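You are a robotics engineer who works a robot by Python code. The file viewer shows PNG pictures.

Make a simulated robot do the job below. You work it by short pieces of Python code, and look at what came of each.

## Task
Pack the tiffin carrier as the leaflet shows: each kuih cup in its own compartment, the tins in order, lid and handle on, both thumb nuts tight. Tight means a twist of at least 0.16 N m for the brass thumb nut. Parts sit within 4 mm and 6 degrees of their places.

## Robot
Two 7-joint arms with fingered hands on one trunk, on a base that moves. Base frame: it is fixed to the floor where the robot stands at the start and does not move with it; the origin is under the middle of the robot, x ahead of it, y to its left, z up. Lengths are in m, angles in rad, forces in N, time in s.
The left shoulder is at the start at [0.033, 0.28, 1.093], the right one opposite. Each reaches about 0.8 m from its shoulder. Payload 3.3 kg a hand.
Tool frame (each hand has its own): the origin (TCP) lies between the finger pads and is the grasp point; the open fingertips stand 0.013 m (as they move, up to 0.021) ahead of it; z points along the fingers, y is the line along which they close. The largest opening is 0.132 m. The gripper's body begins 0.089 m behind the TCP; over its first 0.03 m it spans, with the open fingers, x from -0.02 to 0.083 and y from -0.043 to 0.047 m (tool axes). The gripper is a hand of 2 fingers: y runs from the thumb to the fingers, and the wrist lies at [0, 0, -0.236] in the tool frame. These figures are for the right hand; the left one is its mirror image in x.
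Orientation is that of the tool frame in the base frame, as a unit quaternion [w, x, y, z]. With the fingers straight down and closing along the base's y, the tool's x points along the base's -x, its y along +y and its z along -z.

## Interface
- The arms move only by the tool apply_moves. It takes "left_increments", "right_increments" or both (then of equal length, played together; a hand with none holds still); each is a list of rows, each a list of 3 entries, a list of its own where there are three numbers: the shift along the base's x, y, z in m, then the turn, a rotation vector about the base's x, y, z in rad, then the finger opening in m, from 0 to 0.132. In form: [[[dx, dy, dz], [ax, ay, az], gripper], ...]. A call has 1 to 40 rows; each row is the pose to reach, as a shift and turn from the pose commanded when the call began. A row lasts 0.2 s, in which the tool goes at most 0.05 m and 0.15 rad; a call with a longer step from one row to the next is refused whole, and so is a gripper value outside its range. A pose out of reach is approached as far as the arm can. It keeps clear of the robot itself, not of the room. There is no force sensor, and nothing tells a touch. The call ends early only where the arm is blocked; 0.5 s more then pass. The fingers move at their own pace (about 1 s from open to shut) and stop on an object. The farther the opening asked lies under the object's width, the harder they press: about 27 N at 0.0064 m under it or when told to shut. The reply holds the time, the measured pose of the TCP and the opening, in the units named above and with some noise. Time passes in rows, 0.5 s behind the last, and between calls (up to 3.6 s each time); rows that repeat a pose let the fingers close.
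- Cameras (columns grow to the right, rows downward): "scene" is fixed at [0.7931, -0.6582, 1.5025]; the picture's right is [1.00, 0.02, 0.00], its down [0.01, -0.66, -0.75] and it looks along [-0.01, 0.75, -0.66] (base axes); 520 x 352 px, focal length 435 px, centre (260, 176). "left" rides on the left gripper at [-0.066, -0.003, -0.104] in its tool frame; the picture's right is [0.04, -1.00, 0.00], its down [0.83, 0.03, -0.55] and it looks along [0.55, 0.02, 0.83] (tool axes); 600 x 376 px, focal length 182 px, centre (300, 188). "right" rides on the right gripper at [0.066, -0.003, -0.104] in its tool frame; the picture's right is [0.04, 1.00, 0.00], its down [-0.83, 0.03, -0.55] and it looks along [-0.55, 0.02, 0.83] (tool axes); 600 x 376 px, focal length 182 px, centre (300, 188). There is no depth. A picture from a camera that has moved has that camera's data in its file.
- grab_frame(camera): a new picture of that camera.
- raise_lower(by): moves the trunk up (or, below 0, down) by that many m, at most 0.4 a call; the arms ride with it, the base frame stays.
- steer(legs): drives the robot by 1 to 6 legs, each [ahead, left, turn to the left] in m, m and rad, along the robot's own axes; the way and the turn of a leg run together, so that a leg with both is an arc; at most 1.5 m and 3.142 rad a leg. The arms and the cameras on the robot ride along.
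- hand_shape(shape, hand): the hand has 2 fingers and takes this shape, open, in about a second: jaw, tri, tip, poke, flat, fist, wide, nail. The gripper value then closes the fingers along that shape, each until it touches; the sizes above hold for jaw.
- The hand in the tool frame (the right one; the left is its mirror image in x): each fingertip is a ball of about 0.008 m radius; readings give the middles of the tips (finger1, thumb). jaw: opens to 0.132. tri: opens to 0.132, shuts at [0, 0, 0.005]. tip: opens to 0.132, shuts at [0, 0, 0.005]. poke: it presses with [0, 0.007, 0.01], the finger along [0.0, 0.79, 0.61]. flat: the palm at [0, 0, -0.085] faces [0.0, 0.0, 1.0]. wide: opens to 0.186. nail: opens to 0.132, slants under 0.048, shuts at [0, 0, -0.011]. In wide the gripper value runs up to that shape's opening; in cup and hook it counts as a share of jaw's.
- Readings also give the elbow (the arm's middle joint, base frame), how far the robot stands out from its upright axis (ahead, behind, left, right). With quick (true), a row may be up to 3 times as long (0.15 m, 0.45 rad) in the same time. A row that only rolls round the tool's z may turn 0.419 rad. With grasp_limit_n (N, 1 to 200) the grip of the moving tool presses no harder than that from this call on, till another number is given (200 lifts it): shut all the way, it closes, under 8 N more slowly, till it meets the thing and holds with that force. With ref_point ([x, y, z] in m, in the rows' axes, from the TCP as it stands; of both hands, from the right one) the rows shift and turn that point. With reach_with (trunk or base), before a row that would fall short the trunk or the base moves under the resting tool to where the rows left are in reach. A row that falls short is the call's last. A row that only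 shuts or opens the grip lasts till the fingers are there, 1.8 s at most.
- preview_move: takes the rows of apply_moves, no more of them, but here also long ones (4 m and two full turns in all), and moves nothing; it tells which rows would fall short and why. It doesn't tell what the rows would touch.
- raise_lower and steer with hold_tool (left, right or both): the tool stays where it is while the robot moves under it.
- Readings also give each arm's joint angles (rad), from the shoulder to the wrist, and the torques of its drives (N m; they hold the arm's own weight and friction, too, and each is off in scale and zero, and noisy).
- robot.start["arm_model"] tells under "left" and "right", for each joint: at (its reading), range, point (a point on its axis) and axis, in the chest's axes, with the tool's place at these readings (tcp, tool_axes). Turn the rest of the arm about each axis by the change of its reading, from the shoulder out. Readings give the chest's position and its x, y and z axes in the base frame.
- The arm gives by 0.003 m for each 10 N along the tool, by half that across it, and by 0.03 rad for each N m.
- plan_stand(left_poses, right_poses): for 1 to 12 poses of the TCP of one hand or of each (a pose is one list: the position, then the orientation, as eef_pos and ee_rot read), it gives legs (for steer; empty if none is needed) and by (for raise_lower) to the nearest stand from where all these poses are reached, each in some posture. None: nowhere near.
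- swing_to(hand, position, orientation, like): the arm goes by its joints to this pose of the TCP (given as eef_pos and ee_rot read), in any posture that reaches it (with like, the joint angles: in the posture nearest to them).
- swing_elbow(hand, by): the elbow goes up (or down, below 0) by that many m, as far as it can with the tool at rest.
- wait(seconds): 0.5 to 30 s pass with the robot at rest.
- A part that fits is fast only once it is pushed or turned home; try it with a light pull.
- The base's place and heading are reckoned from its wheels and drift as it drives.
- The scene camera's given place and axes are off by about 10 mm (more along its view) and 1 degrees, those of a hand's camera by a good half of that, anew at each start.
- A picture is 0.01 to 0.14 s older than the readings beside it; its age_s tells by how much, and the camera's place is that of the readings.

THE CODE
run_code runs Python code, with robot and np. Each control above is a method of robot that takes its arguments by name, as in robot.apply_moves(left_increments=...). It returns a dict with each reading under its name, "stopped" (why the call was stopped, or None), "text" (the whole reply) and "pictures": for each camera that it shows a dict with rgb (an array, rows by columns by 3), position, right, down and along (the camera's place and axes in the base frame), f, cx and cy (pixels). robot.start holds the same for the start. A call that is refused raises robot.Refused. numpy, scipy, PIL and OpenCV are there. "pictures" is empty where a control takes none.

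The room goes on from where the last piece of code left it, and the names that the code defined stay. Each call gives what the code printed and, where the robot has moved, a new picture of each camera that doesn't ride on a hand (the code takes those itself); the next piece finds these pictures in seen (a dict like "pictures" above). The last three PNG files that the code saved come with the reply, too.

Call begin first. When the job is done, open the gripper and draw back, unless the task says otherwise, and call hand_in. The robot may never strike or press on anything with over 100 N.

Request:
begin()

```text
The code runs in /workdir/runs/start0.
time_s: 0.0
left_eef_pos: [0.3254, 0.1189, 1.0134]
left_ee_rot: [-0.001, 0.0, 1.0, 0.001]
left_gripper_width: 0.1318
left_shape: jaw
left_fingertips: [[0.0001, 0.0743, 0.0044], [0.0005, -0.0756, 0.0052]]
left_joint angles: [2.431, 0.218, -1.679, 1.796, -1.461, 0.77, -1.562]
left_joint torques: [10.5, 1.47, 3.95, -3.06, -0.06, 0.06, -0.01]
left_elbow: [0.2378, 0.3165, 1.2976]
right_eef_pos: [0.2698, -0.0905, 1.0036]
right_ee_rot: [0.0, 0.0, 1.0, 0.0]
right_gripper_width: 0.1318
right_shape: jaw
right_fingertips: [[-0.0002, 0.0742, 0.0048], [-0.0001, -0.0735, 0.005]]
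right_joint angles: [2.367, 0.178, -1.459, 1.986, -1.459, 0.75, 1.895]
right_joint torques: [8.83, 1.73, 3.45, -2.88, 0.04, 0.01, 0.02]
right_elbow: [0.2478, -0.3054, 1.2909]
trunk travel left (down, up): [-0.375, 0.386]
robot x, y, heading: [0.0004, -0.0005, 0.001]
stands out: [0.417, 0.28, 0.366, 0.363]
chest position: [0.017, -0.0001, 1.0945]
chest axes: [[0.9978, 0.0, -0.0669], [0.0, 1.0, -0.0001], [0.0669, 0.0001, 0.9978]]
at 0 s; pictures: scene
```

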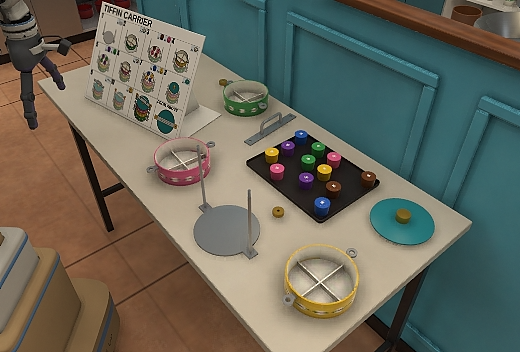

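```python
import numpy as np, json
from PIL import Image
print({k:(v if k not in('pictures','text') else type(v)) for k,v in robot.start.items()})
print(robot.start['pictures'].keys())
def save(p,name,s=1):
    im=Image.fromarray(np.asarray(p['rgb']).astype(np.uint8))
    if s!=1: im=im.resize((int(im.width*s),int(im.height*s)),Image.LANCZOS)
    im.save(name)
r=robot.grab_frame(camera='scene'); print(r.keys()); p=r['pictures']['scene']; print({k:v for k,v in p.items() if k!='rgb'})
save(p,'scene.png',3)
for c in('left','right'):
    r=robot.grab_frame(camera=c); p=r['pictures'][c]; save(p,c+'.png',2); print({k:v for k,v in p.items() if k!='rgb'})
```

```text
{'stopped': None, 'text': <class 'str'>, 'time_s': 0.0, 'left_eef_pos': [0.3254, 0.1189, 1.0134], 'left_ee_rot': [-0.001, 0.0, 1.0, 0.001], 'left_gripper_width': 0.1318, 'left_shape': 'jaw', 'left_fingertips': [[0.0001, 0.0743, 0.0044], [0.0005, -0.0756, 0.0052]], 'left_joint angles': [2.431, 0.218, -1.679, 1.796, -1.461, 0.77, -1.562], 'left_joint torques': [10.5, 1.47, 3.95, -3.06, -0.06, 0.06, -0.01], 'left_elbow': [0.2378, 0.3165, 1.2976], 'right_eef_pos': [0.2698, -0.0905, 1.0036], 'right_ee_rot': [0.0, 0.0, 1.0, 0.0], 'right_gripper_width': 0.1318, 'right_shape': 'jaw', 'right_fingertips': [[-0.0002, 0.0742, 0.0048], [-0.0001, -0.0735, 0.005]], 'right_joint angles': [2.367, 0.178, -1.459, 1.986, -1.459, 0.75, 1.895], 'right_joint torques': [8.83, 1.73, 3.45, -2.88, 0.04, 0.01, 0.02], 'right_elbow': [0.2478, -0.3054, 1.2909], 'trunk travel left (down, up)': [-0.375, 0.386], 'robot x, y, heading': [0.0004, -0.0005, 0.001], 'stands out': [0.417, 0.28, 0.366, 0.363], 'chest position': [0.017, -0.0001, 1.0945], 'chest axes': [[0.9978, 0.0, -0.0669], [0.0, 1.0, -0.0001], [0.0669, 0.0001, 0.9978]], 'pictures': <class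 'dict'>, 'arm_model': {'left': {'at': [2.43107, 0.21834, -1.67883, 1.79629, -1.46014, 0.77056, -1.56242], 'range': [[-1.15192, 2.96706], [-0.40143, 2.56563], [-2.56563, 2.56563], [0.03491, 2.51327], [-1.46608, 1.46608], [-2.00713, 2.00713], [-3.00197, 3.00197]], 'point': [[0.0162, 0.2141, 0.0008], [0.0162, 0.2801, 0.0008], [0.0716, 0.299, 0.0656], [0.2071, 0.3157, 0.2196], [0.2408, 0.1186, 0.2258], [0.2935, 0.1182, 0.1786], [0.2973, 0.1183, 0.1237]], 'axis': [[0.0, -1.0, -0.0001], [-0.7603, -0.0001, 0.6496], [-0.6342, -0.2165, -0.7422], [0.7406, 0.1054, -0.6636], [-0.6678, 0.006, -0.7444], [0.0078, 1.0, 0.001], [-0.069, -0.0005, 0.9976]], 'slides': [False, False, False, False, False, False, False], 'tcp': [0.3098, 0.1184, -0.0572], 'tool_axes': [[-0.9976, -0.0006, -0.069], [-0.0006, 1.0, 0.0004], [0.069, 0.0005, -0.9976]]}, 'right': {'at': [2.36736, 0.17785, -1.45857, 1.98636, -1.4591, 0.75032, 1.89525], 'range': [[-1.15192, 2.96706], [-0.40143, 2.56563], [-2.56563, 2.56563], [0.03491, 2.51327], [-1.46608, 1.46608], [-2.00713, 2.00713], [-3.00197, 3.00197]], 'point': [[0.0162, -0.2143, 0.0007], [0.0162, -0.2803, 0.0007], [0.0761, -0.2958, 0.0624], [0.2171, -0.3042, 0.2121], [0.1881, -0.1062, 0.2133], [0.2373, -0.0909, 0.1648], [0.2412, -0.0908, 0.1099]], 'axis': [[0.0, -1.0, -0.0001], [0.7173, 0.0001, -0.6967], [0.6858, -0.1769, 0.706], [-0.7266, -0.1103, 0.6781], [0.6444, 0.233, 0.7283], [-0.3178, 0.9479, -0.0221], [0.0694, 0.0001, -0.9976]], 'slides': [False, False, False, False, False, False, False], 'tcp': [0.2537, -0.0908, -0.071], 'tool_axes': [[-0.9976, 0.0002, -0.0694], [0.0002, 1.0, 0.0001], [0.0694, 0.0001, -0.9976]]}}}
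dict_keys(['scene', 'right', 'left'])
dict_keys(['stopped', 'text', 'taken', 'pictures'])
{'position': array([ 0.7931, -0.6582,  1.5025]), 'right': array([0.9998, 0.0189, 0.    ]), 'down': array([ 0.0125, -0.6642, -0.7474]), 'along': array([-0.0141,  0.7473, -0.6643]), 'f': 435.3, 'cx': 260.0, 'cy': 176.0, 'age_s': 0.057}
{'position': array([0.3929, 0.1153, 1.1172]), 'right': array([-0.042 , -0.9991,  0.0012]), 'down': array([-0.8319,  0.0356,  0.5539]), 'along': array([-0.5534,  0.0222, -0.8326]), 'f': 182.3, 'cx': 300.0, 'cy': 188.0, 'age_s': 0.05}
{'position': array([ 0.2029, -0.095 ,  1.1064]), 'right': array([-0.0417,  0.9992, -0.0021]), 'down': array([0.8334, 0.0359, 0.5515]), 'along': array([ 0.5511,  0.0212, -0.8342]), 'f': 182.3, 'cx': 300.0, 'cy': 188.0, 'age_s': 0.017}
at 0 s; pictures: scene.png, left.png, right.png
```

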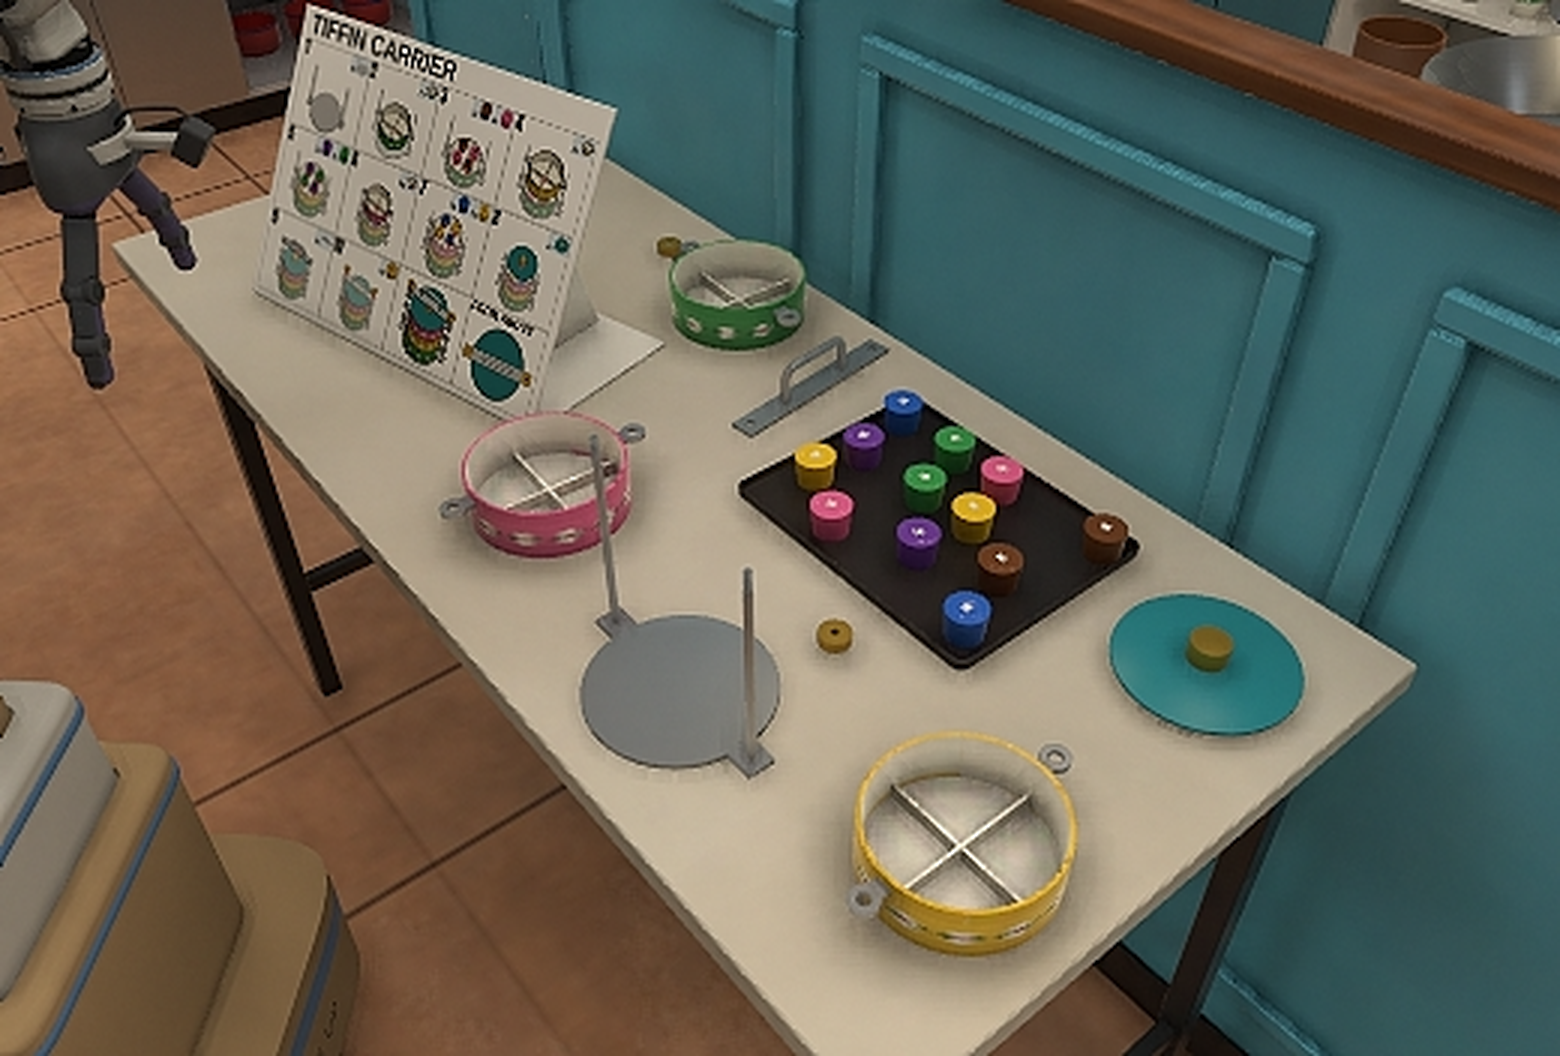

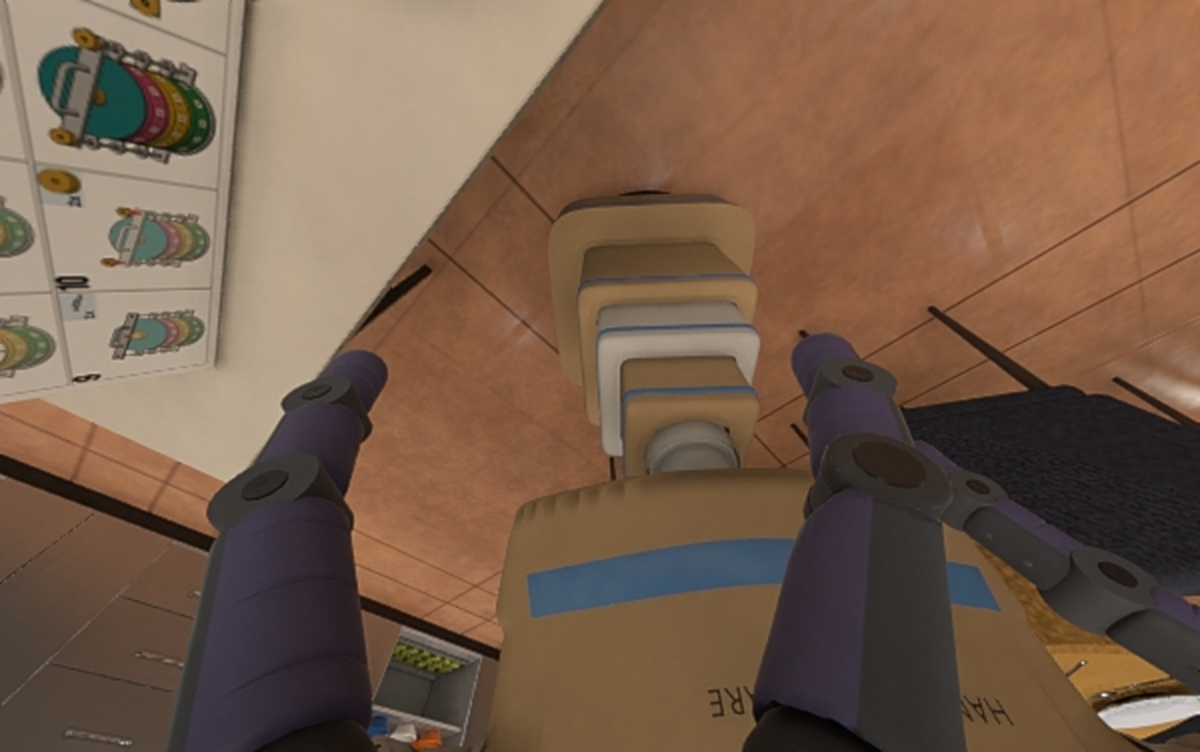

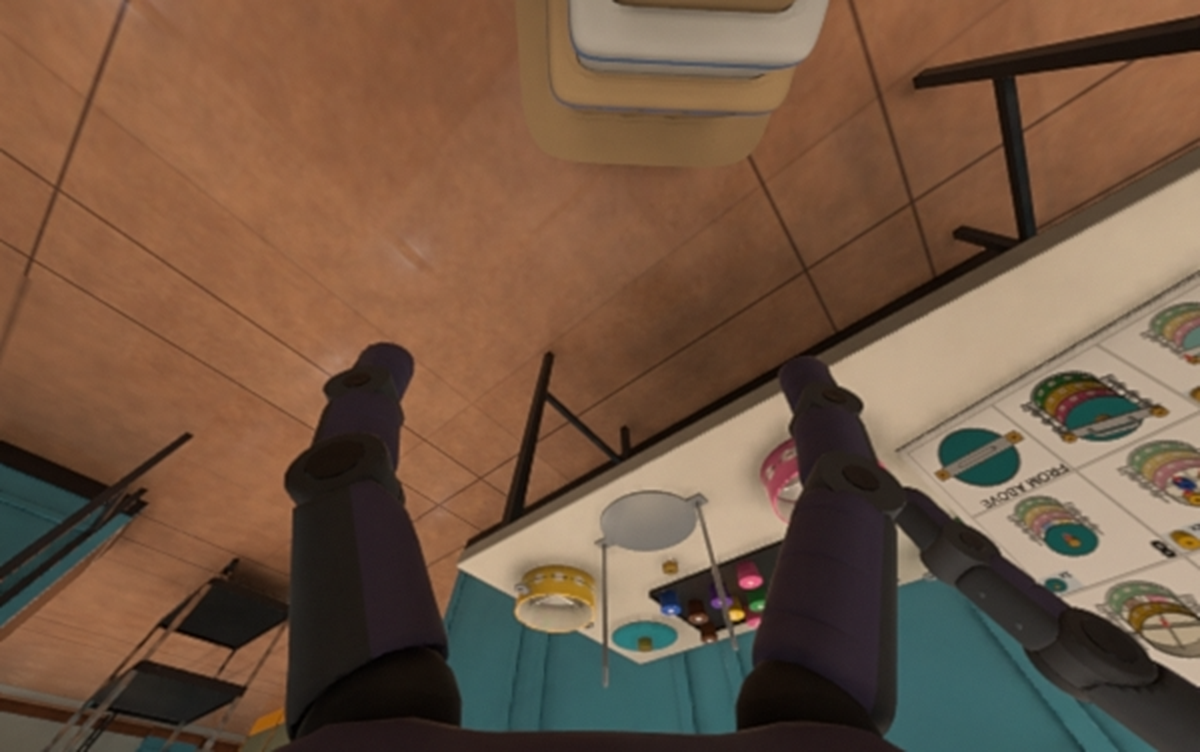

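```python
from scipy.spatial.transform import Rotation as Rot
import cv2
def grab(c):
    return robot.grab_frame(camera=c)['pictures'][c]
def ray(p,u,v):
    d=np.array(p['along'])+np.array(p['right'])*(u-p['cx'])/p['f']+np.array(p['down'])*(v-p['cy'])/p['f']
    return np.array(p['position']),d/np.linalg.norm(d)
def onz(p,u,v,z):
    o,d=ray(p,u,v); return o+d*(z-o[2])/d[2]
def proj(p,X):
    X=np.asarray(X,float)-np.array(p['position']); z=X@np.array(p['along'])
    return np.stack([p['cx']+p['f']*(X@np.array(p['right']))/z,p['cy']+p['f']*(X@np.array(p['down']))/z],-1)
def tri(obs):
    A=np.zeros((3,3));b=np.zeros(3)
    for p,u,v in obs:
        o,d=ray(p,u,v);M=np.eye(3)-np.outer(d,d);A+=M;b+=M@o
    X=np.linalg.solve(A,b)
    return X,[np.round(proj(p,X)-[u,v],1) for p,u,v in obs]
S0=grab('scene');R0=grab('right');L0=grab('left')
np.set_printoptions(precision=4,suppress=True)
pairs={'rodL':((612,622),(697,500)),'rodR':((750,760),(603,543)),'rodLtop':((594,437),(737,650)),'rodRtop':((748,570),(606,686)),'nut':((834,632),(670,566)),'corner':((1415,667),(640,663)),'leafcorner':((524,418),(897,453))}
for k,(a,b) in pairs.items():
    print(k,tri([(S0,a[0]/3,a[1]/3),(R0,b[0]/2,b[1]/2)]))
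```

```text
rodL (array([0.6461, 0.0657, 0.7576]), [array([ 0.1, -0.3]), array([-0.2, -0.2])])
rodR (array([ 0.7609, -0.0686,  0.7573]), [array([ 0.2, -0.6]), array([-0.3, -0.3])])
rodLtop (array([0.6492, 0.0667, 0.9435]), [array([ 0.1, -0.8]), array([-0.7, -0.8])])
rodRtop (array([ 0.7623, -0.0659,  0.9428]), [array([ 0.2, -0.9]), array([-0.5, -0.7])])
nut (array([0.8217, 0.0525, 0.7609]), [array([-0.1,  0.5]), array([0.3, 0.3])])
corner (array([1.277 , 0.0445, 0.7459]), [array([ 0.3, -1.7]), array([-0.6, -0.8])])
leafcorner (array([0.5355, 0.3123, 0.7658]), [array([-0.1,  1.9]), array([2.3, 1.3])])
at 0 s; pictures: none, as the robot has not moved
```

```python
def ortho(p,z,x0,x1,y0,y1,res,name=None,grid=0.1):
    xs=np.arange(x0,x1,res);ys=np.arange(y1,y0,-res)
    X,Y=np.meshgrid(xs,ys);P=np.stack([X,Y,np.full_like(X,z)],-1)
    uv=proj(p,P).astype(np.float32)-0.5
    im=cv2.remap(np.asarray(p['rgb']).astype(np.uint8),uv[...,0],uv[...,1],cv2.INTER_CUBIC)
    im=np.ascontiguousarray(im)
    if grid:
        for gx in np.arange(np.ceil(x0/grid)*grid,x1,grid):
            u=int(round((gx-x0)/res)); cv2.line(im,(u,0),(u,12),(255,255,0),1); cv2.putText(im,'%.2f'%gx,(u+2,22),0,0.4,(255,255,0),1)
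            for gy in np.arange(np.ceil(y0/grid)*grid,y1,grid):
                v=int(round((y1-gy)/res)); cv2.drawMarker(im,(u,v),(255,0,0),cv2.MARKER_CROSS,6,1)
        for gy in np.arange(np.ceil(y0/grid)*grid,y1,grid):
            v=int(round((y1-gy)/res)); cv2.putText(im,'%.2f'%gy,(2,v),0,0.4,(255,255,0),1)
    if name: Image.fromarray(im).save(name)
    return im
ortho(S0,0.75,0.0,1.4,-0.45,0.95,0.00125,'o.png');
```

```text
at 0 s; pictures: o.png
```

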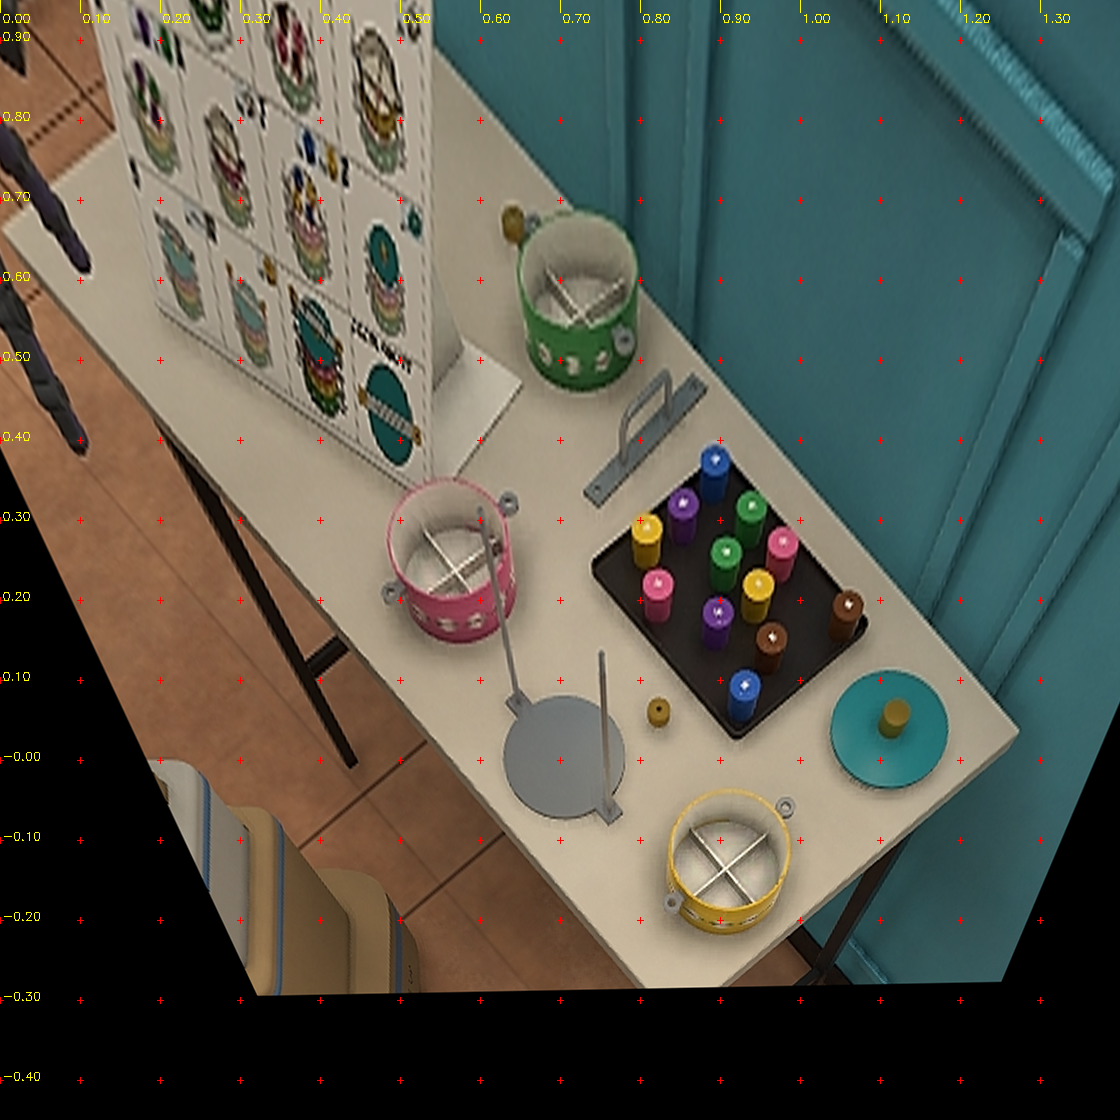

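```python
for k,(a,b) in {'base':((310,850),(562,208)),'tan':((168,752),(585,286)),'gray':((70,690),(601,336))}.items():
    print(k,tri([(S0,a[0]/3,a[1]/3),(L0,b[0]/2,b[1]/2)]))
print('legs')
print(onz(S0,333/3,692/3,0),onz(R0,918/2,80/2,0),onz(R0,955/2,234/2,0),onz(R0,549/2,355/2,0),onz(R0,624/2,428/2,0))
print('leaflet BL',tri([(S0,254/3,293/3),(L0,214/2,364/2)]))
def Rdown(yaw):
    return Rot.from_euler('z',yaw)*Rot.from_quat([0,1,0,0])
def wxyz(R):
    q=R.as_quat();return [float(q[3]),float(q[0]),float(q[1]),float(q[2])]
def fromq(q): return Rot.from_quat([q[1],q[2],q[3],q[0]])
H=0.708
def pose(p,R): return [float(x) for x in p]+wxyz(R)
for nm,hand,P in [('green','left',(0.725,0.535,0.79)),('carrier','left',(0.704,0,1.0)),('carrier','right',(0.704,0,1.0)),('tray far','right',(1.05,0.16,0.78)),('lid','right',(1.11,0.035,0.78))]:
    r=robot.plan_stand(**{hand+'_poses':[pose(P,Rdown(H))]}); print(nm,r['text'])
```

```text
base (array([0.252 , 0.1996, 0.2454]), [array([ 2.7, -0.8]), array([1.1, 1.9])])
tan (array([0.166 , 0.1524, 0.4736]), [array([-1.1,  0. ]), array([-0.3, -0.8])])
gray (array([0.126 , 0.1247, 0.5974]), [array([-0.8, -0.1]), array([-0.1, -0.6])])
legs
[0.0901 0.6446 0.    ] [0.0634 0.6492 0.    ] [0.3986 0.9367 0.    ] [ 0.8534 -0.2492  0.    ] [1.1798 0.0398 0.    ]
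leaflet BL (array([0.1559, 0.6472, 0.6973]), [array([-0.1,  0.1]), array([-0.2, -0.1])])
green legs: [[0.3, 0.075, 0.0]]
by: 0.0
carrier legs: [[0.3, -0.075, 0.0]]
by: 0.0
carrier legs: [[0.3, 0.075, 0.0]]
by: 0.0
tray far legs: [[0.45, 0.0, 0.0], [0.0, 0.0, 1.047]]
by: -0.1
lid legs: [[0.45, 0.0, 0.0], [0.0, 0.0, 1.047]]
by: -0.1
at 0 s; pictures: scene
```

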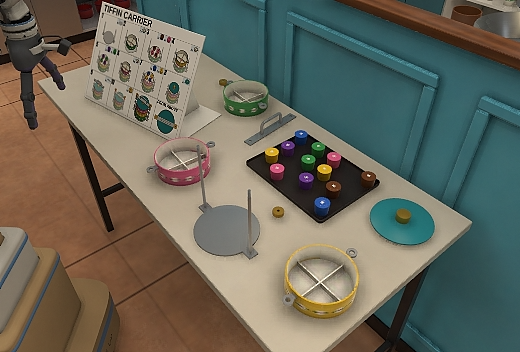

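```python
BL=onz(S0,254/3,293/3,0.755);BR=onz(S0,524/3,418/3,0.755)
e=(BR-BL)/np.linalg.norm(BR-BL)
def onplane(p,u,v,P0,n):
    o,d=ray(p,u,v);return o+d*((P0-o)@n)/(d@n)
TR=onplane(S0,616/3,108/3,BR,e);TL=onplane(S0,308/3,3/3,BL,e)
print(BL,BR,TL,TR,np.linalg.norm(BR-BL),np.linalg.norm(TR-BR))
up=(TR-BR)/np.linalg.norm(TR-BR); nrm=np.cross(e,up);print(e,up,nrm)
def rect(p,O,ex,ey,w,h,res,name=None):
    xs=np.arange(0,w,res);ys=np.arange(h,0,-res)
    X,Y=np.meshgrid(xs,ys);P=O+X[...,None]*ex+Y[...,None]*ey
    uv=proj(p,P).astype(np.float32)-0.5
    im=cv2.remap(np.asarray(p['rgb']).astype(np.uint8),uv[...,0],uv[...,1],cv2.INTER_CUBIC)
    if name: Image.fromarray(im).save(name)
    return im
rect(S0,BL-0.01*e-0.01*up,e,up,0.43,0.34,0.0004,'leaf.png');
```

```text
[0.2019 0.5541 0.755 ] [0.5306 0.3357 0.755 ] [0.2869 0.6821 1.0185] [0.6232 0.4751 1.0013] 0.3947046195115622 0.2977781248875054
[ 0.833  -0.5533  0.    ] [0.311  0.4681 0.8271] [-0.4577 -0.689   0.562 ]
at 0 s; pictures: leaf.png
```

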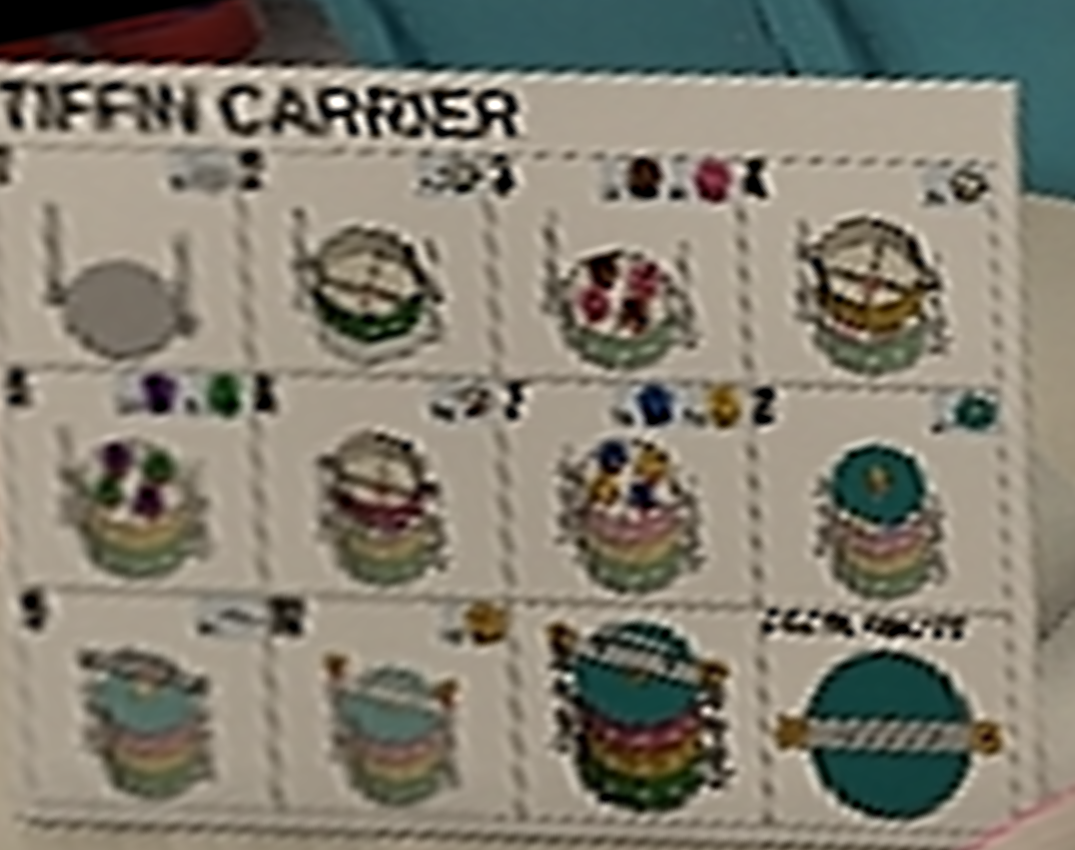

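```python
ST={'last':robot.start}
CMD={}
def sync(r=None,hands=('left','right')):
    r=r or ST['last']
    for h in hands:
        CMD[h]=[np.array(r[h+'_eef_pos'],float),fromq(r[h+'_ee_rot']),CMD[h][2] if h in CMD else 0.132]
sync()
def meas(h,r=None):
    r=r or ST['last'];return np.array(r[h+'_eef_pos'],float),fromq(r[h+'_ee_rot'])
def mkrows(h,way,v=0.04,w=0.12):
    # way: list of (pos,R,grip[,v]) ; returns rows relative to commanded pose
    p0,R0_,g0=CMD[h];p,R,g=p0,R0_,g0;rows=[]
    for wp in way:
        P,Q,G=wp[:3];vv=wp[3] if len(wp)>3 else v
        P=p if P is None else np.array(P,float);Q=R if Q is None else Q;G=g if G is None else G
        dr=(Q*R.inv()).as_rotvec()
        n=max(1,int(np.ceil(np.linalg.norm(P-p)/vv-1e-9)),int(np.ceil(np.linalg.norm(dr)/w-1e-9)))
        for i in range(1,n+1):
            pi=p+(P-p)*i/n;Ri=Rot.from_rotvec(dr*i/n)*R
            rows.append((pi,Ri,G))
        p,R,g=P,Q,G
    return rows
def enc(h,rows):
    p0,R0_,_=CMD[h]
    return [[[float(x) for x in p-p0],[float(x) for x in (R*R0_.inv()).as_rotvec()],float(g)] for p,R,g in rows]
def go(h,way,v=0.04,w=0.12,quiet=False,**kw):
    rows=mkrows(h,way,v,w)
    while rows:
        ch,rows=rows[:40],rows[40:]
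        r=robot.apply_moves(**{h+'_increments':enc(h,ch)},**kw);ST['last']=r
        CMD[h]=[ch[-1][0].copy(),ch[-1][1],ch[-1][2]]
        if r['stopped']:
            print('STOPPED',r['stopped']);print(r['text']);sync(r,(h,));return r
    p,R=meas(h)
    if not quiet: print(h,'at',p,'err mm',np.round((p-CMD[h][0])*1000,1),'rot err',np.round((R*CMD[h][1].inv()).as_rotvec(),3),'w',r[h+'_gripper_width'],'t',r['time_s'])
    return r
def prev(h,way,v=0.15,w=0.45):
    rows=mkrows(h,way,v,w)
    r=robot.preview_move(**{h+'_increments':enc(h,rows)});return r['text']
def Rzx(z,x):
    z=np.array(z,float);z/=np.linalg.norm(z);x=np.array(x,float);x-=z*(x@z);x/=np.linalg.norm(x)
    return Rot.from_matrix(np.stack([x,np.cross(z,x),z],1))
Rv=Rzx([0.55,0.83,-0.35],[0,0,-1])
print(prev('left',[((0.33,0.15,1.03),None,None),((0.33,0.33,0.97),Rv,None)]))
```

```text
left hand would fall short: row 4, 5 (row 4: the arm would meet the robot's body; short by 0.03 m and 0.227 rad; no clear posture reaches the last pose from here; it does with the base -0.1 m ahead and 0.0 to the left and the trunk moved by 0.3; it does with the tool turned by [-0.122, 0.157, 0.175] rad about the base axes; with reach_with the robot looks for a place from which the rows are in reach)
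left fingertips at the last pose, as now bent (base frame): [[0.27, 0.375, 0.969], [0.394, 0.292, 0.969]]
at 0 s; pictures: scene
```

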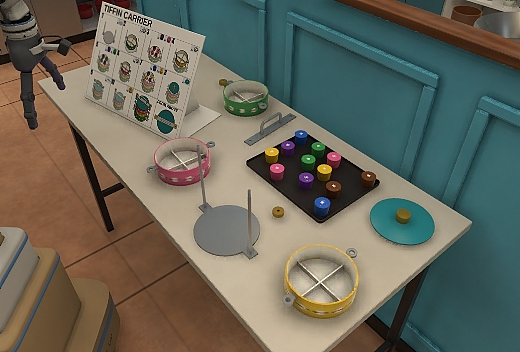

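```python
r=robot.steer(legs=[[0,0,0.708]]);ST['last']=r;sync();print(r['text'])
Rv=Rzx([0.55,0.83,-0.45],[0,0,-1])
print(prev('left',[((0.27,0.33,0.98),Rv,None)]))
```

```text
time_s: 2.1
left_eef_pos: [0.1692, 0.3033, 1.0135]
left_ee_rot: [0.0, -0.35, 0.937, -0.001]
left_gripper_width: 0.1318
left_shape: jaw
left_fingertips: [[0.0001, 0.0743, 0.0044], [0.0005, -0.0756, 0.0052]]
left_joint angles: [2.429, 0.218, -1.679, 1.796, -1.459, 0.77, -1.564]
left_joint torques: [10.46, 1.2, 3.89, -3.15, -0.08, 0.12, -0.01]
left_elbow: [-0.028, 0.3947, 1.2986]
right_eef_pos: [0.2625, 0.1079, 1.0031]
right_ee_rot: [-0.001, -0.349, 0.937, -0.001]
right_gripper_width: 0.1318
right_shape: jaw
right_fingertips: [[-0.0002, 0.0742, 0.0048], [-0.0001, -0.0735, 0.005]]
right_joint angles: [2.367, 0.176, -1.461, 1.983, -1.459, 0.75, 1.892]
right_joint torques: [8.78, 2.42, 3.45, -2.66, 0.02, -0.01, 0.01]
right_elbow: [0.3891, -0.0677, 1.2892]
trunk travel left (down, up): [-0.375, 0.386]
robot x, y, heading: [-0.0002, 0.0009, 0.711]
stands out: [0.418, 0.293, 0.367, 0.362]
chest position: [0.0132, 0.0124, 1.0924]
chest axes: [[0.754, 0.6534, -0.0669], [-0.6549, 0.7557, -0.0006], [0.0502, 0.0443, 0.9978]]
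left hand would fall short: row 3 (row 3: the arm would meet the robot's body; short by 0.033 m and 0.367 rad; the last pose is in reach with the trunk moved by 0.2 m; with reach_with the robot looks for a place from which the rows are in reach)
left fingertips at the last pose, as now bent (base frame): [[0.21, 0.374, 0.979], [0.334, 0.291, 0.979]]
at 2 s; pictures: scene
```

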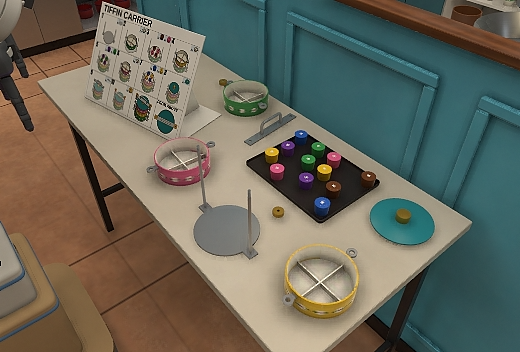

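```python
r=robot.raise_lower(by=0.2);ST['last']=r;sync();print(r['text'])
t=prev('left',[((0.28,0.34,0.99),Rv,None)]);print(t)
```

```text
time_s: 5.2
left_eef_pos: [0.1682, 0.3037, 1.2127]
left_ee_rot: [-0.002, -0.35, 0.937, -0.001]
left_gripper_width: 0.1318
left_shape: jaw
left_fingertips: [[0.0001, 0.0743, 0.0044], [0.0005, -0.0756, 0.0052]]
left_joint angles: [2.374, 0.202, -1.719, 1.744, -1.456, 0.768, -1.614]
left_joint torques: [11.19, 1.22, 3.6, -3.14, -0.15, 0.16, -0.02]
left_elbow: [-0.0289, 0.3841, 1.5014]
right_eef_pos: [0.2622, 0.1084, 1.2028]
right_ee_rot: [-0.001, -0.349, 0.937, 0.0]
right_gripper_width: 0.1318
right_shape: jaw
right_fingertips: [[-0.0002, 0.0742, 0.0048], [-0.0001, -0.0735, 0.005]]
right_joint angles: [2.311, 0.173, -1.499, 1.943, -1.459, 0.74, 1.84]
right_joint torques: [9.46, 2.27, 3.89, -2.89, -0.06, 0.11, 0.04]
right_elbow: [0.3771, -0.0729, 1.4887]
trunk travel left (down, up): [-0.575, 0.186]
robot x, y, heading: [-0.0002, 0.0009, 0.711]
stands out: [0.418, 0.293, 0.364, 0.358]
chest position: [0.0032, 0.0025, 1.2933]
chest axes: [[0.7557, 0.6548, -0.0107], [-0.6549, 0.7557, -0.0001], [0.008, 0.0071, 0.9999]]
left hand would fall short: row 2, 3 (row 2: the arm would meet the robot's body; short by 0.019 m and 0.087 rad; another posture of the arm reaches the last pose; with reach_with the robot looks for a place from which the rows are in reach)
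left fingertips at the last pose, as now bent (base frame): [[0.221, 0.383, 0.99], [0.345, 0.301, 0.99]]
at 5 s; pictures: scene
```

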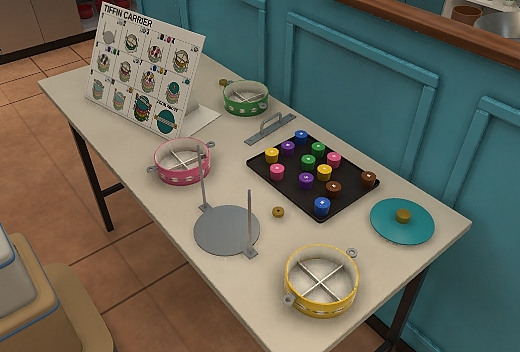

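```python
from scipy.optimize import least_squares
AM=robot.start['arm_model']
def _rot(a,t):
    K=np.array([[0,-a[2],a[1]],[a[2],0,-a[0]],[-a[1],a[0],0]]);return np.eye(3)+np.sin(t)*K+(1-np.cos(t))*K@K
MOD={h:dict(at=np.array(AM[h]['at']),rng=np.array(AM[h]['range']),pt=np.array(AM[h]['point']),ax=np.array(AM[h]['axis'])/np.linalg.norm(AM[h]['axis'],axis=1)[:,None],tcp=np.array(AM[h]['tcp']),R=np.array(AM[h]['tool_axes']).T) for h in AM}
def fk(h,q,full=False):
    m=MOD[h];R=np.eye(3);t=np.zeros(3);pts=[];axs=[]
    for i in range(7):
        pts.append(R@m['pt'][i]+t);axs.append(R@m['ax'][i])
        Ri=_rot(m['ax'][i],q[i]-m['at'][i]);ti=m['pt'][i]-Ri@m['pt'][i]
        t=R@ti+t;R=R@Ri
    if full: return R@m['tcp']+t,R@m['R'],np.array(pts),np.array(axs)
    return R@m['tcp']+t,R@m['R']
def chest(r=None):
    r=r or ST['last'];return np.array(r['chest position']),np.array(r['chest axes']).T
def ik(h,P,R,q0,C=None,it=60,margin=0.02):
    c,A=C or chest();Pc=A.T@(np.array(P)-c);Rc=A.T@R.as_matrix();m=MOD[h];q=np.array(q0,float)
    lo,hi=m['rng'][:,0]+margin,m['rng'][:,1]-margin
    for k in range(it):
        p,Rm,pts,axs=fk(h,q,True)
        e=np.r_[Pc-p,0.25*Rot.from_matrix(Rc@Rm.T).as_rotvec()]
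        if np.linalg.norm(e)<2e-4: break
        J=np.r_[np.cross(axs,p-pts).T,0.25*axs.T]
        for _ in range(3):
            dq=J.T@np.linalg.solve(J@J.T+1e-4*np.eye(6),e)
            bad=((q<=lo+1e-6)&(dq<0))|((q>=hi-1e-6)&(dq>0))
            if not bad.any(): break
            J[:,bad]=0
        dq*=min(1,0.4/np.abs(dq).max()); q=np.clip(q+dq,lo,hi)
    return q,np.linalg.norm(e),c+A@pts[3]
def iks(h,P,R,C=None,n=25,seed=0):
    rs=np.random.RandomState(seed);m=MOD[h];out=[]
    for i in range(n):
        q,e,el=ik(h,P,R,rs.uniform(m['rng'][:,0],m['rng'][:,1]),C)
        if e<1e-3: out.append((q,el))
    return out
r=ST['last'];c,A=chest()
for h in('left','right'):
    p,Rm=fk(h,r[h+'_joint angles']);print(c+A@p,r[h+'_eef_pos'])
for q,el in iks('left',(0.28,0.34,0.99),Rv): print(np.round(q,2),np.round(A.T@(el-c),2))
```

```text
[0.1652 0.2996 1.215 ] [0.1682, 0.3037, 1.2127]
[0.2592 0.1042 1.2047] [0.2622, 0.1084, 1.2028]
code9:30: RuntimeWarning: divide by zero encountered in scalar divide
  dq*=min(1,0.4/np.abs(dq).max()); q=np.clip(q+dq,lo,hi)
[ 1.02  0.09 -1.75  1.79 -0.21 -1.98 -2.63] [ 0.26  0.28 -0.15]
[ 1.04  0.09 -1.77  1.79 -0.17 -1.98 -2.65] [ 0.27  0.28 -0.15]
[ 1.09  0.08 -1.86  1.8  -0.   -1.98 -2.73] [ 0.27  0.27 -0.14]
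[ 0.96  0.09 -1.64  1.78 -0.4  -1.99 -2.54] [ 0.26  0.28 -0.17]
at 5 s; pictures: none, as the robot has not moved
```

```python
import warnings;warnings.filterwarnings('ignore')
H=0.711
p,R,g=CMD['left']
go('left',[(None,Rot.from_euler('z',np.pi/2)*R,None),(None,Rot.from_euler('z',np.pi)*R,None)],w=0.3)
print(ST['last']['left_joint angles'])
d=np.array([0.6,0.8,0]);
def Rlook(h,yaw,tilt):
    # camera looks toward yaw; fingers tilted by tilt toward yaw
    d=np.array([np.cos(yaw),np.sin(yaw),0]);z=d*np.sin(tilt)+np.array([0,0,-np.cos(tilt)])
    return Rzx(z,d if h=='left' else -d)
Rv=Rlook('left',0.93,0.4)
print(prev('left',[((0.29,0.35,1.03),Rv,None)]))
```

```text
left at [0.1677 0.3024 1.2138] err mm [-0.5 -1.3  1.1] rot err [-0.005  0.007  0.   ] w 0.1318 t 8.6
[2.505, 0.188, -1.899, 1.787, -1.229, 0.857, 1.595]
every row is in reach
left fingertips at the last pose, as now bent (base frame): [[0.35, 0.306, 1.027], [0.231, 0.395, 1.027]]
at 9 s; pictures: scene
```

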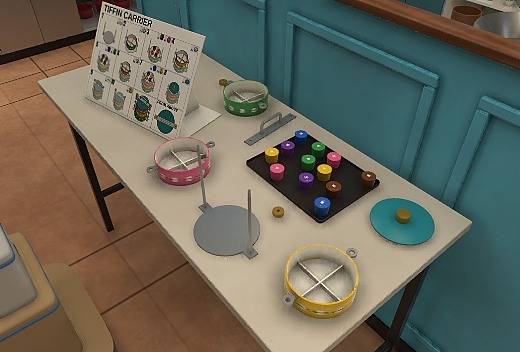

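```python
go('left',[((0.29,0.35,1.03),Rv,None)])
L1=grab('left');
Image.fromarray(np.asarray(L1['rgb'])).resize((1500,940),Image.LANCZOS).save('l.png')
print(L1['position'])
```

```text
left at [0.2933 0.3481 1.0323] err mm [ 3.3 -1.9  2.3] rot err [-0.004 -0.    -0.004] w 0.1318 t 10.8
[0.2294 0.2688 1.1022]
at 11 s; pictures: scene, l.png
```

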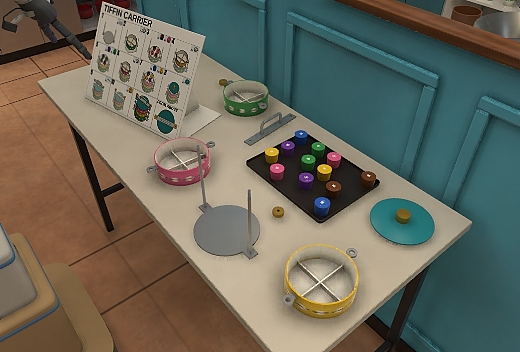

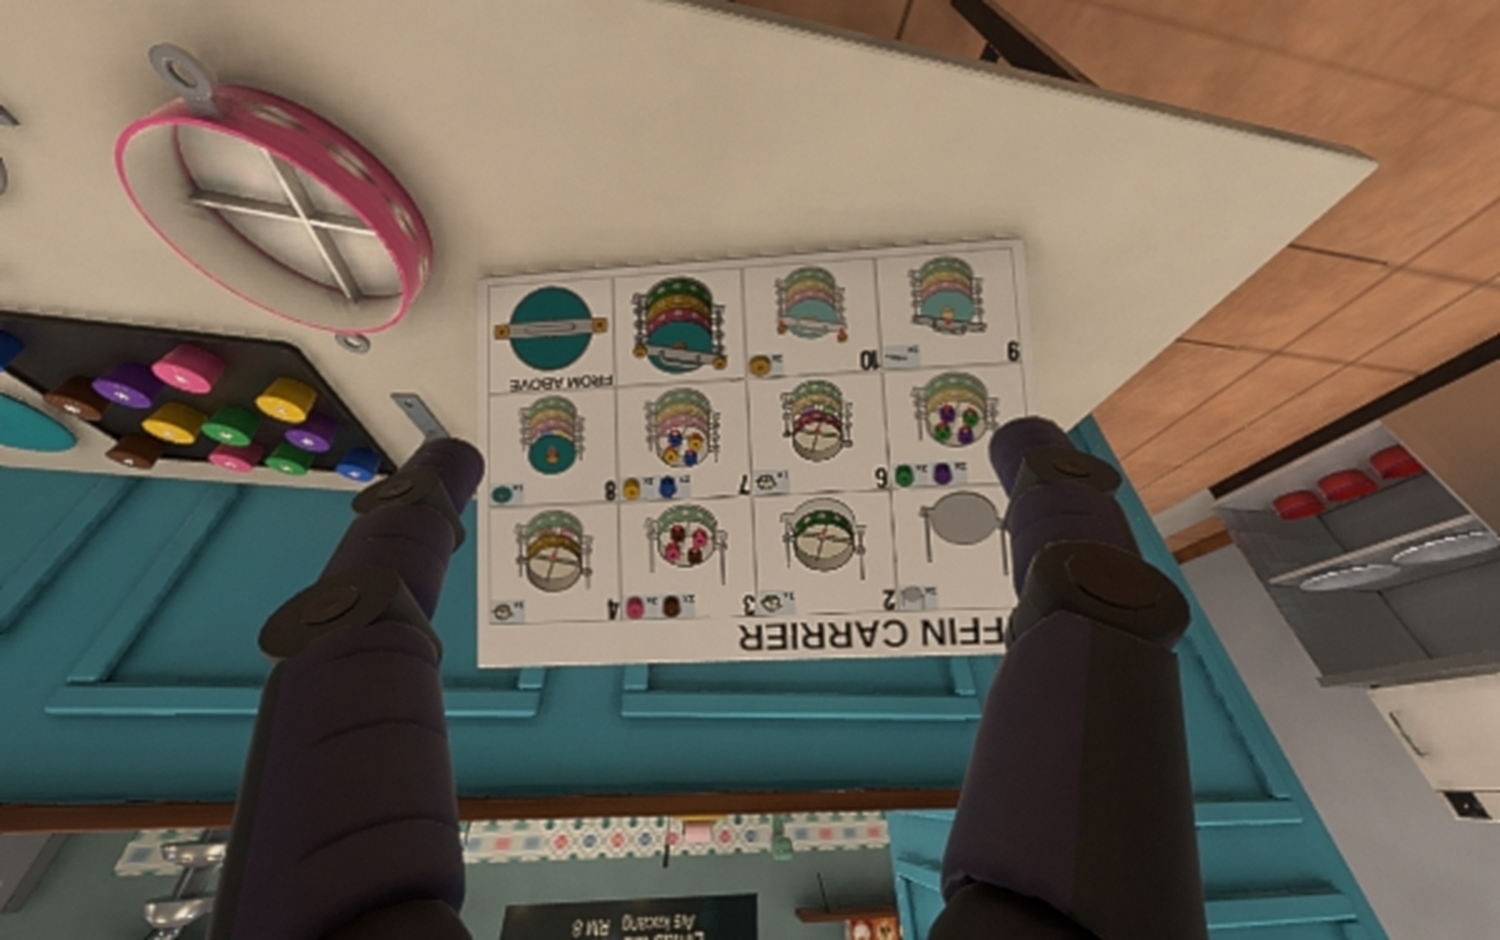

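```python
BL,e1=tri([(S0,254/3,293/3),(L1,1023/2.5,240/2.5)]);BR,e2=tri([(S0,524/3,418/3),(L1,478/2.5,278/2.5)]);TR,e3=tri([(S0,616/3,108/3),(L1,478/2.5,667/2.5)])
print(BL,BR,TR,e1,e2,e3)
BL=onz(L1,1023/2.5,240/2.5,0.752);BR=onz(L1,478/2.5,278/2.5,0.752);e=(BR-BL)/np.linalg.norm(BR-BL)
up=TR-BR;up-=e*(up@e);up/=np.linalg.norm(up);nrm=np.cross(e,up);print(BL,BR,e,up,nrm)
rect(L1,BL-0.01*e-0.01*up,e,up,0.42,0.32,0.0003,'leaf.png');
def camat(h,C,R):
    off=np.array([-0.066 if h=='left' else 0.066,-0.003,-0.104]);return np.array(C)-R.apply(off)
Rv=Rlook('left',np.arctan2(-nrm[1],-nrm[0]),0.45)
for (s,t) in[(0.24,0.2),(0.15,0.13),(0.15,0.06)]:
    P=camat('left',BL+s*e+t*up+0.185*nrm,Rv);print(P,(P-BL)@nrm,prev('left',[(P,Rv,None)]))
```

```text
[0.1833 0.5839 0.7335] [0.5349 0.3069 0.7719] [0.6305 0.4286 1.0266] [array([-0.9,  0.8]), array([-0.9,  2.1])] [array([-1. ,  1.4]), array([0.3, 2.5])] [array([-0. , -1.8]), array([-0.3, -2.3])]
[0.1831 0.5644 0.752 ] [0.5478 0.306  0.752 ] [ 0.816  -0.5781  0.    ] [0.2741 0.3868 0.8805] [-0.509  -0.7184  0.4741]
[0.4025 0.4538 0.9509] 0.06205756985571708 left hand would fall short: row 2 (row 2: the arm would meet the robot's body; short by 0.03 m and 0.017 rad; another posture of the arm reaches the last pose; with reach_with the robot looks for a place from which the rows are in reach)
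left fingertips at the last pose, as now bent (base frame): [[0.464, 0.411, 0.948], [0.342, 0.497, 0.948]]
[0.3099 0.4787 0.8892] 0.062057569855717094 every row is in reach
left fingertips at the last pose, as now bent (base frame): [[0.371, 0.436, 0.886], [0.25, 0.522, 0.886]]
[0.2907 0.4517 0.8276] 0.06205756985571718 every row is in reach
left fingertips at the last pose, as now bent (base frame): [[0.352, 0.409, 0.825], [0.231, 0.495, 0.825]]
at 11 s; pictures: scene, leaf.png
```

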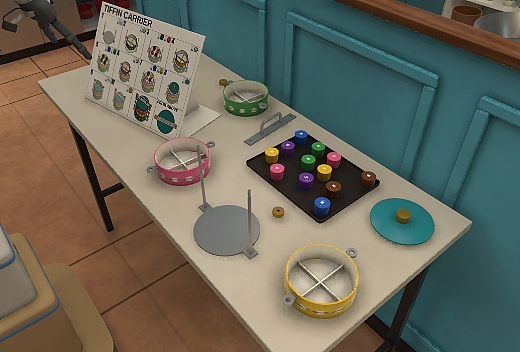

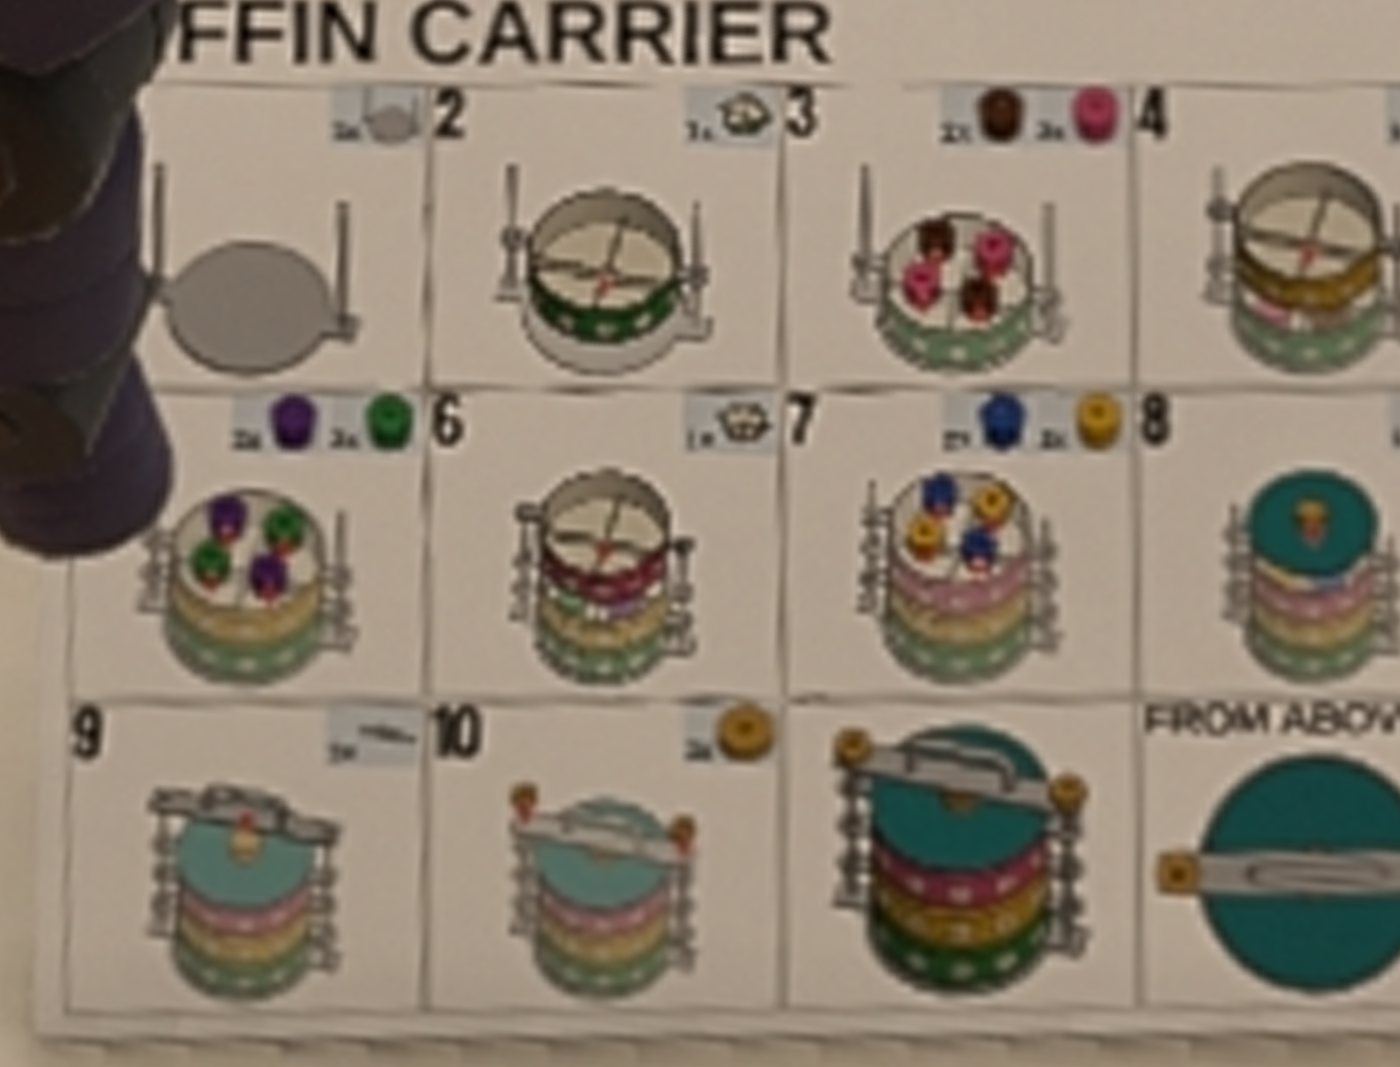

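```python
def grabavg(c,n=3):
    ps=[grab(c) for i in range(n)];p=dict(ps[-1])
    p['rgb']=np.mean([np.asarray(q['rgb'],float) for q in ps],0).round().astype(np.uint8)
    for k in('position','right','down','along'): p[k]=np.mean([q[k] for q in ps],0)
    return p
P=camat('left',BL+0.22*e+0.19*up+0.18*nrm,Rv);t=prev('left',[(P,Rv,None)]);print(t)
go('left',[(P,Rv,None)],v=0.03)
L2=grabavg('left');rect(L2,BL+0.0*e+0.09*up,e,up,0.44,0.22,0.00028,'leaf.png');
print(ST['last']['left_joint angles'])
```

```text
left hand would fall short: row 2 (row 2: the arm would meet the robot's body; short by 0.01 m and 0.0 rad; another posture of the arm reaches the last pose; with reach_with the robot looks for a place from which the rows are in reach)
left fingertips at the last pose, as now bent (base frame): [[0.447, 0.423, 0.937], [0.326, 0.509, 0.937]]
left at [0.3819 0.4556 0.9471] err mm [-4.1 -9.5  7.4] rot err [-0.003  0.003  0.002] w 0.1318 t 13.2
[1.599, -0.286, -2.262, 0.613, -1.007, 0.136, 1.309]
at 13 s; pictures: scene, leaf.png
```

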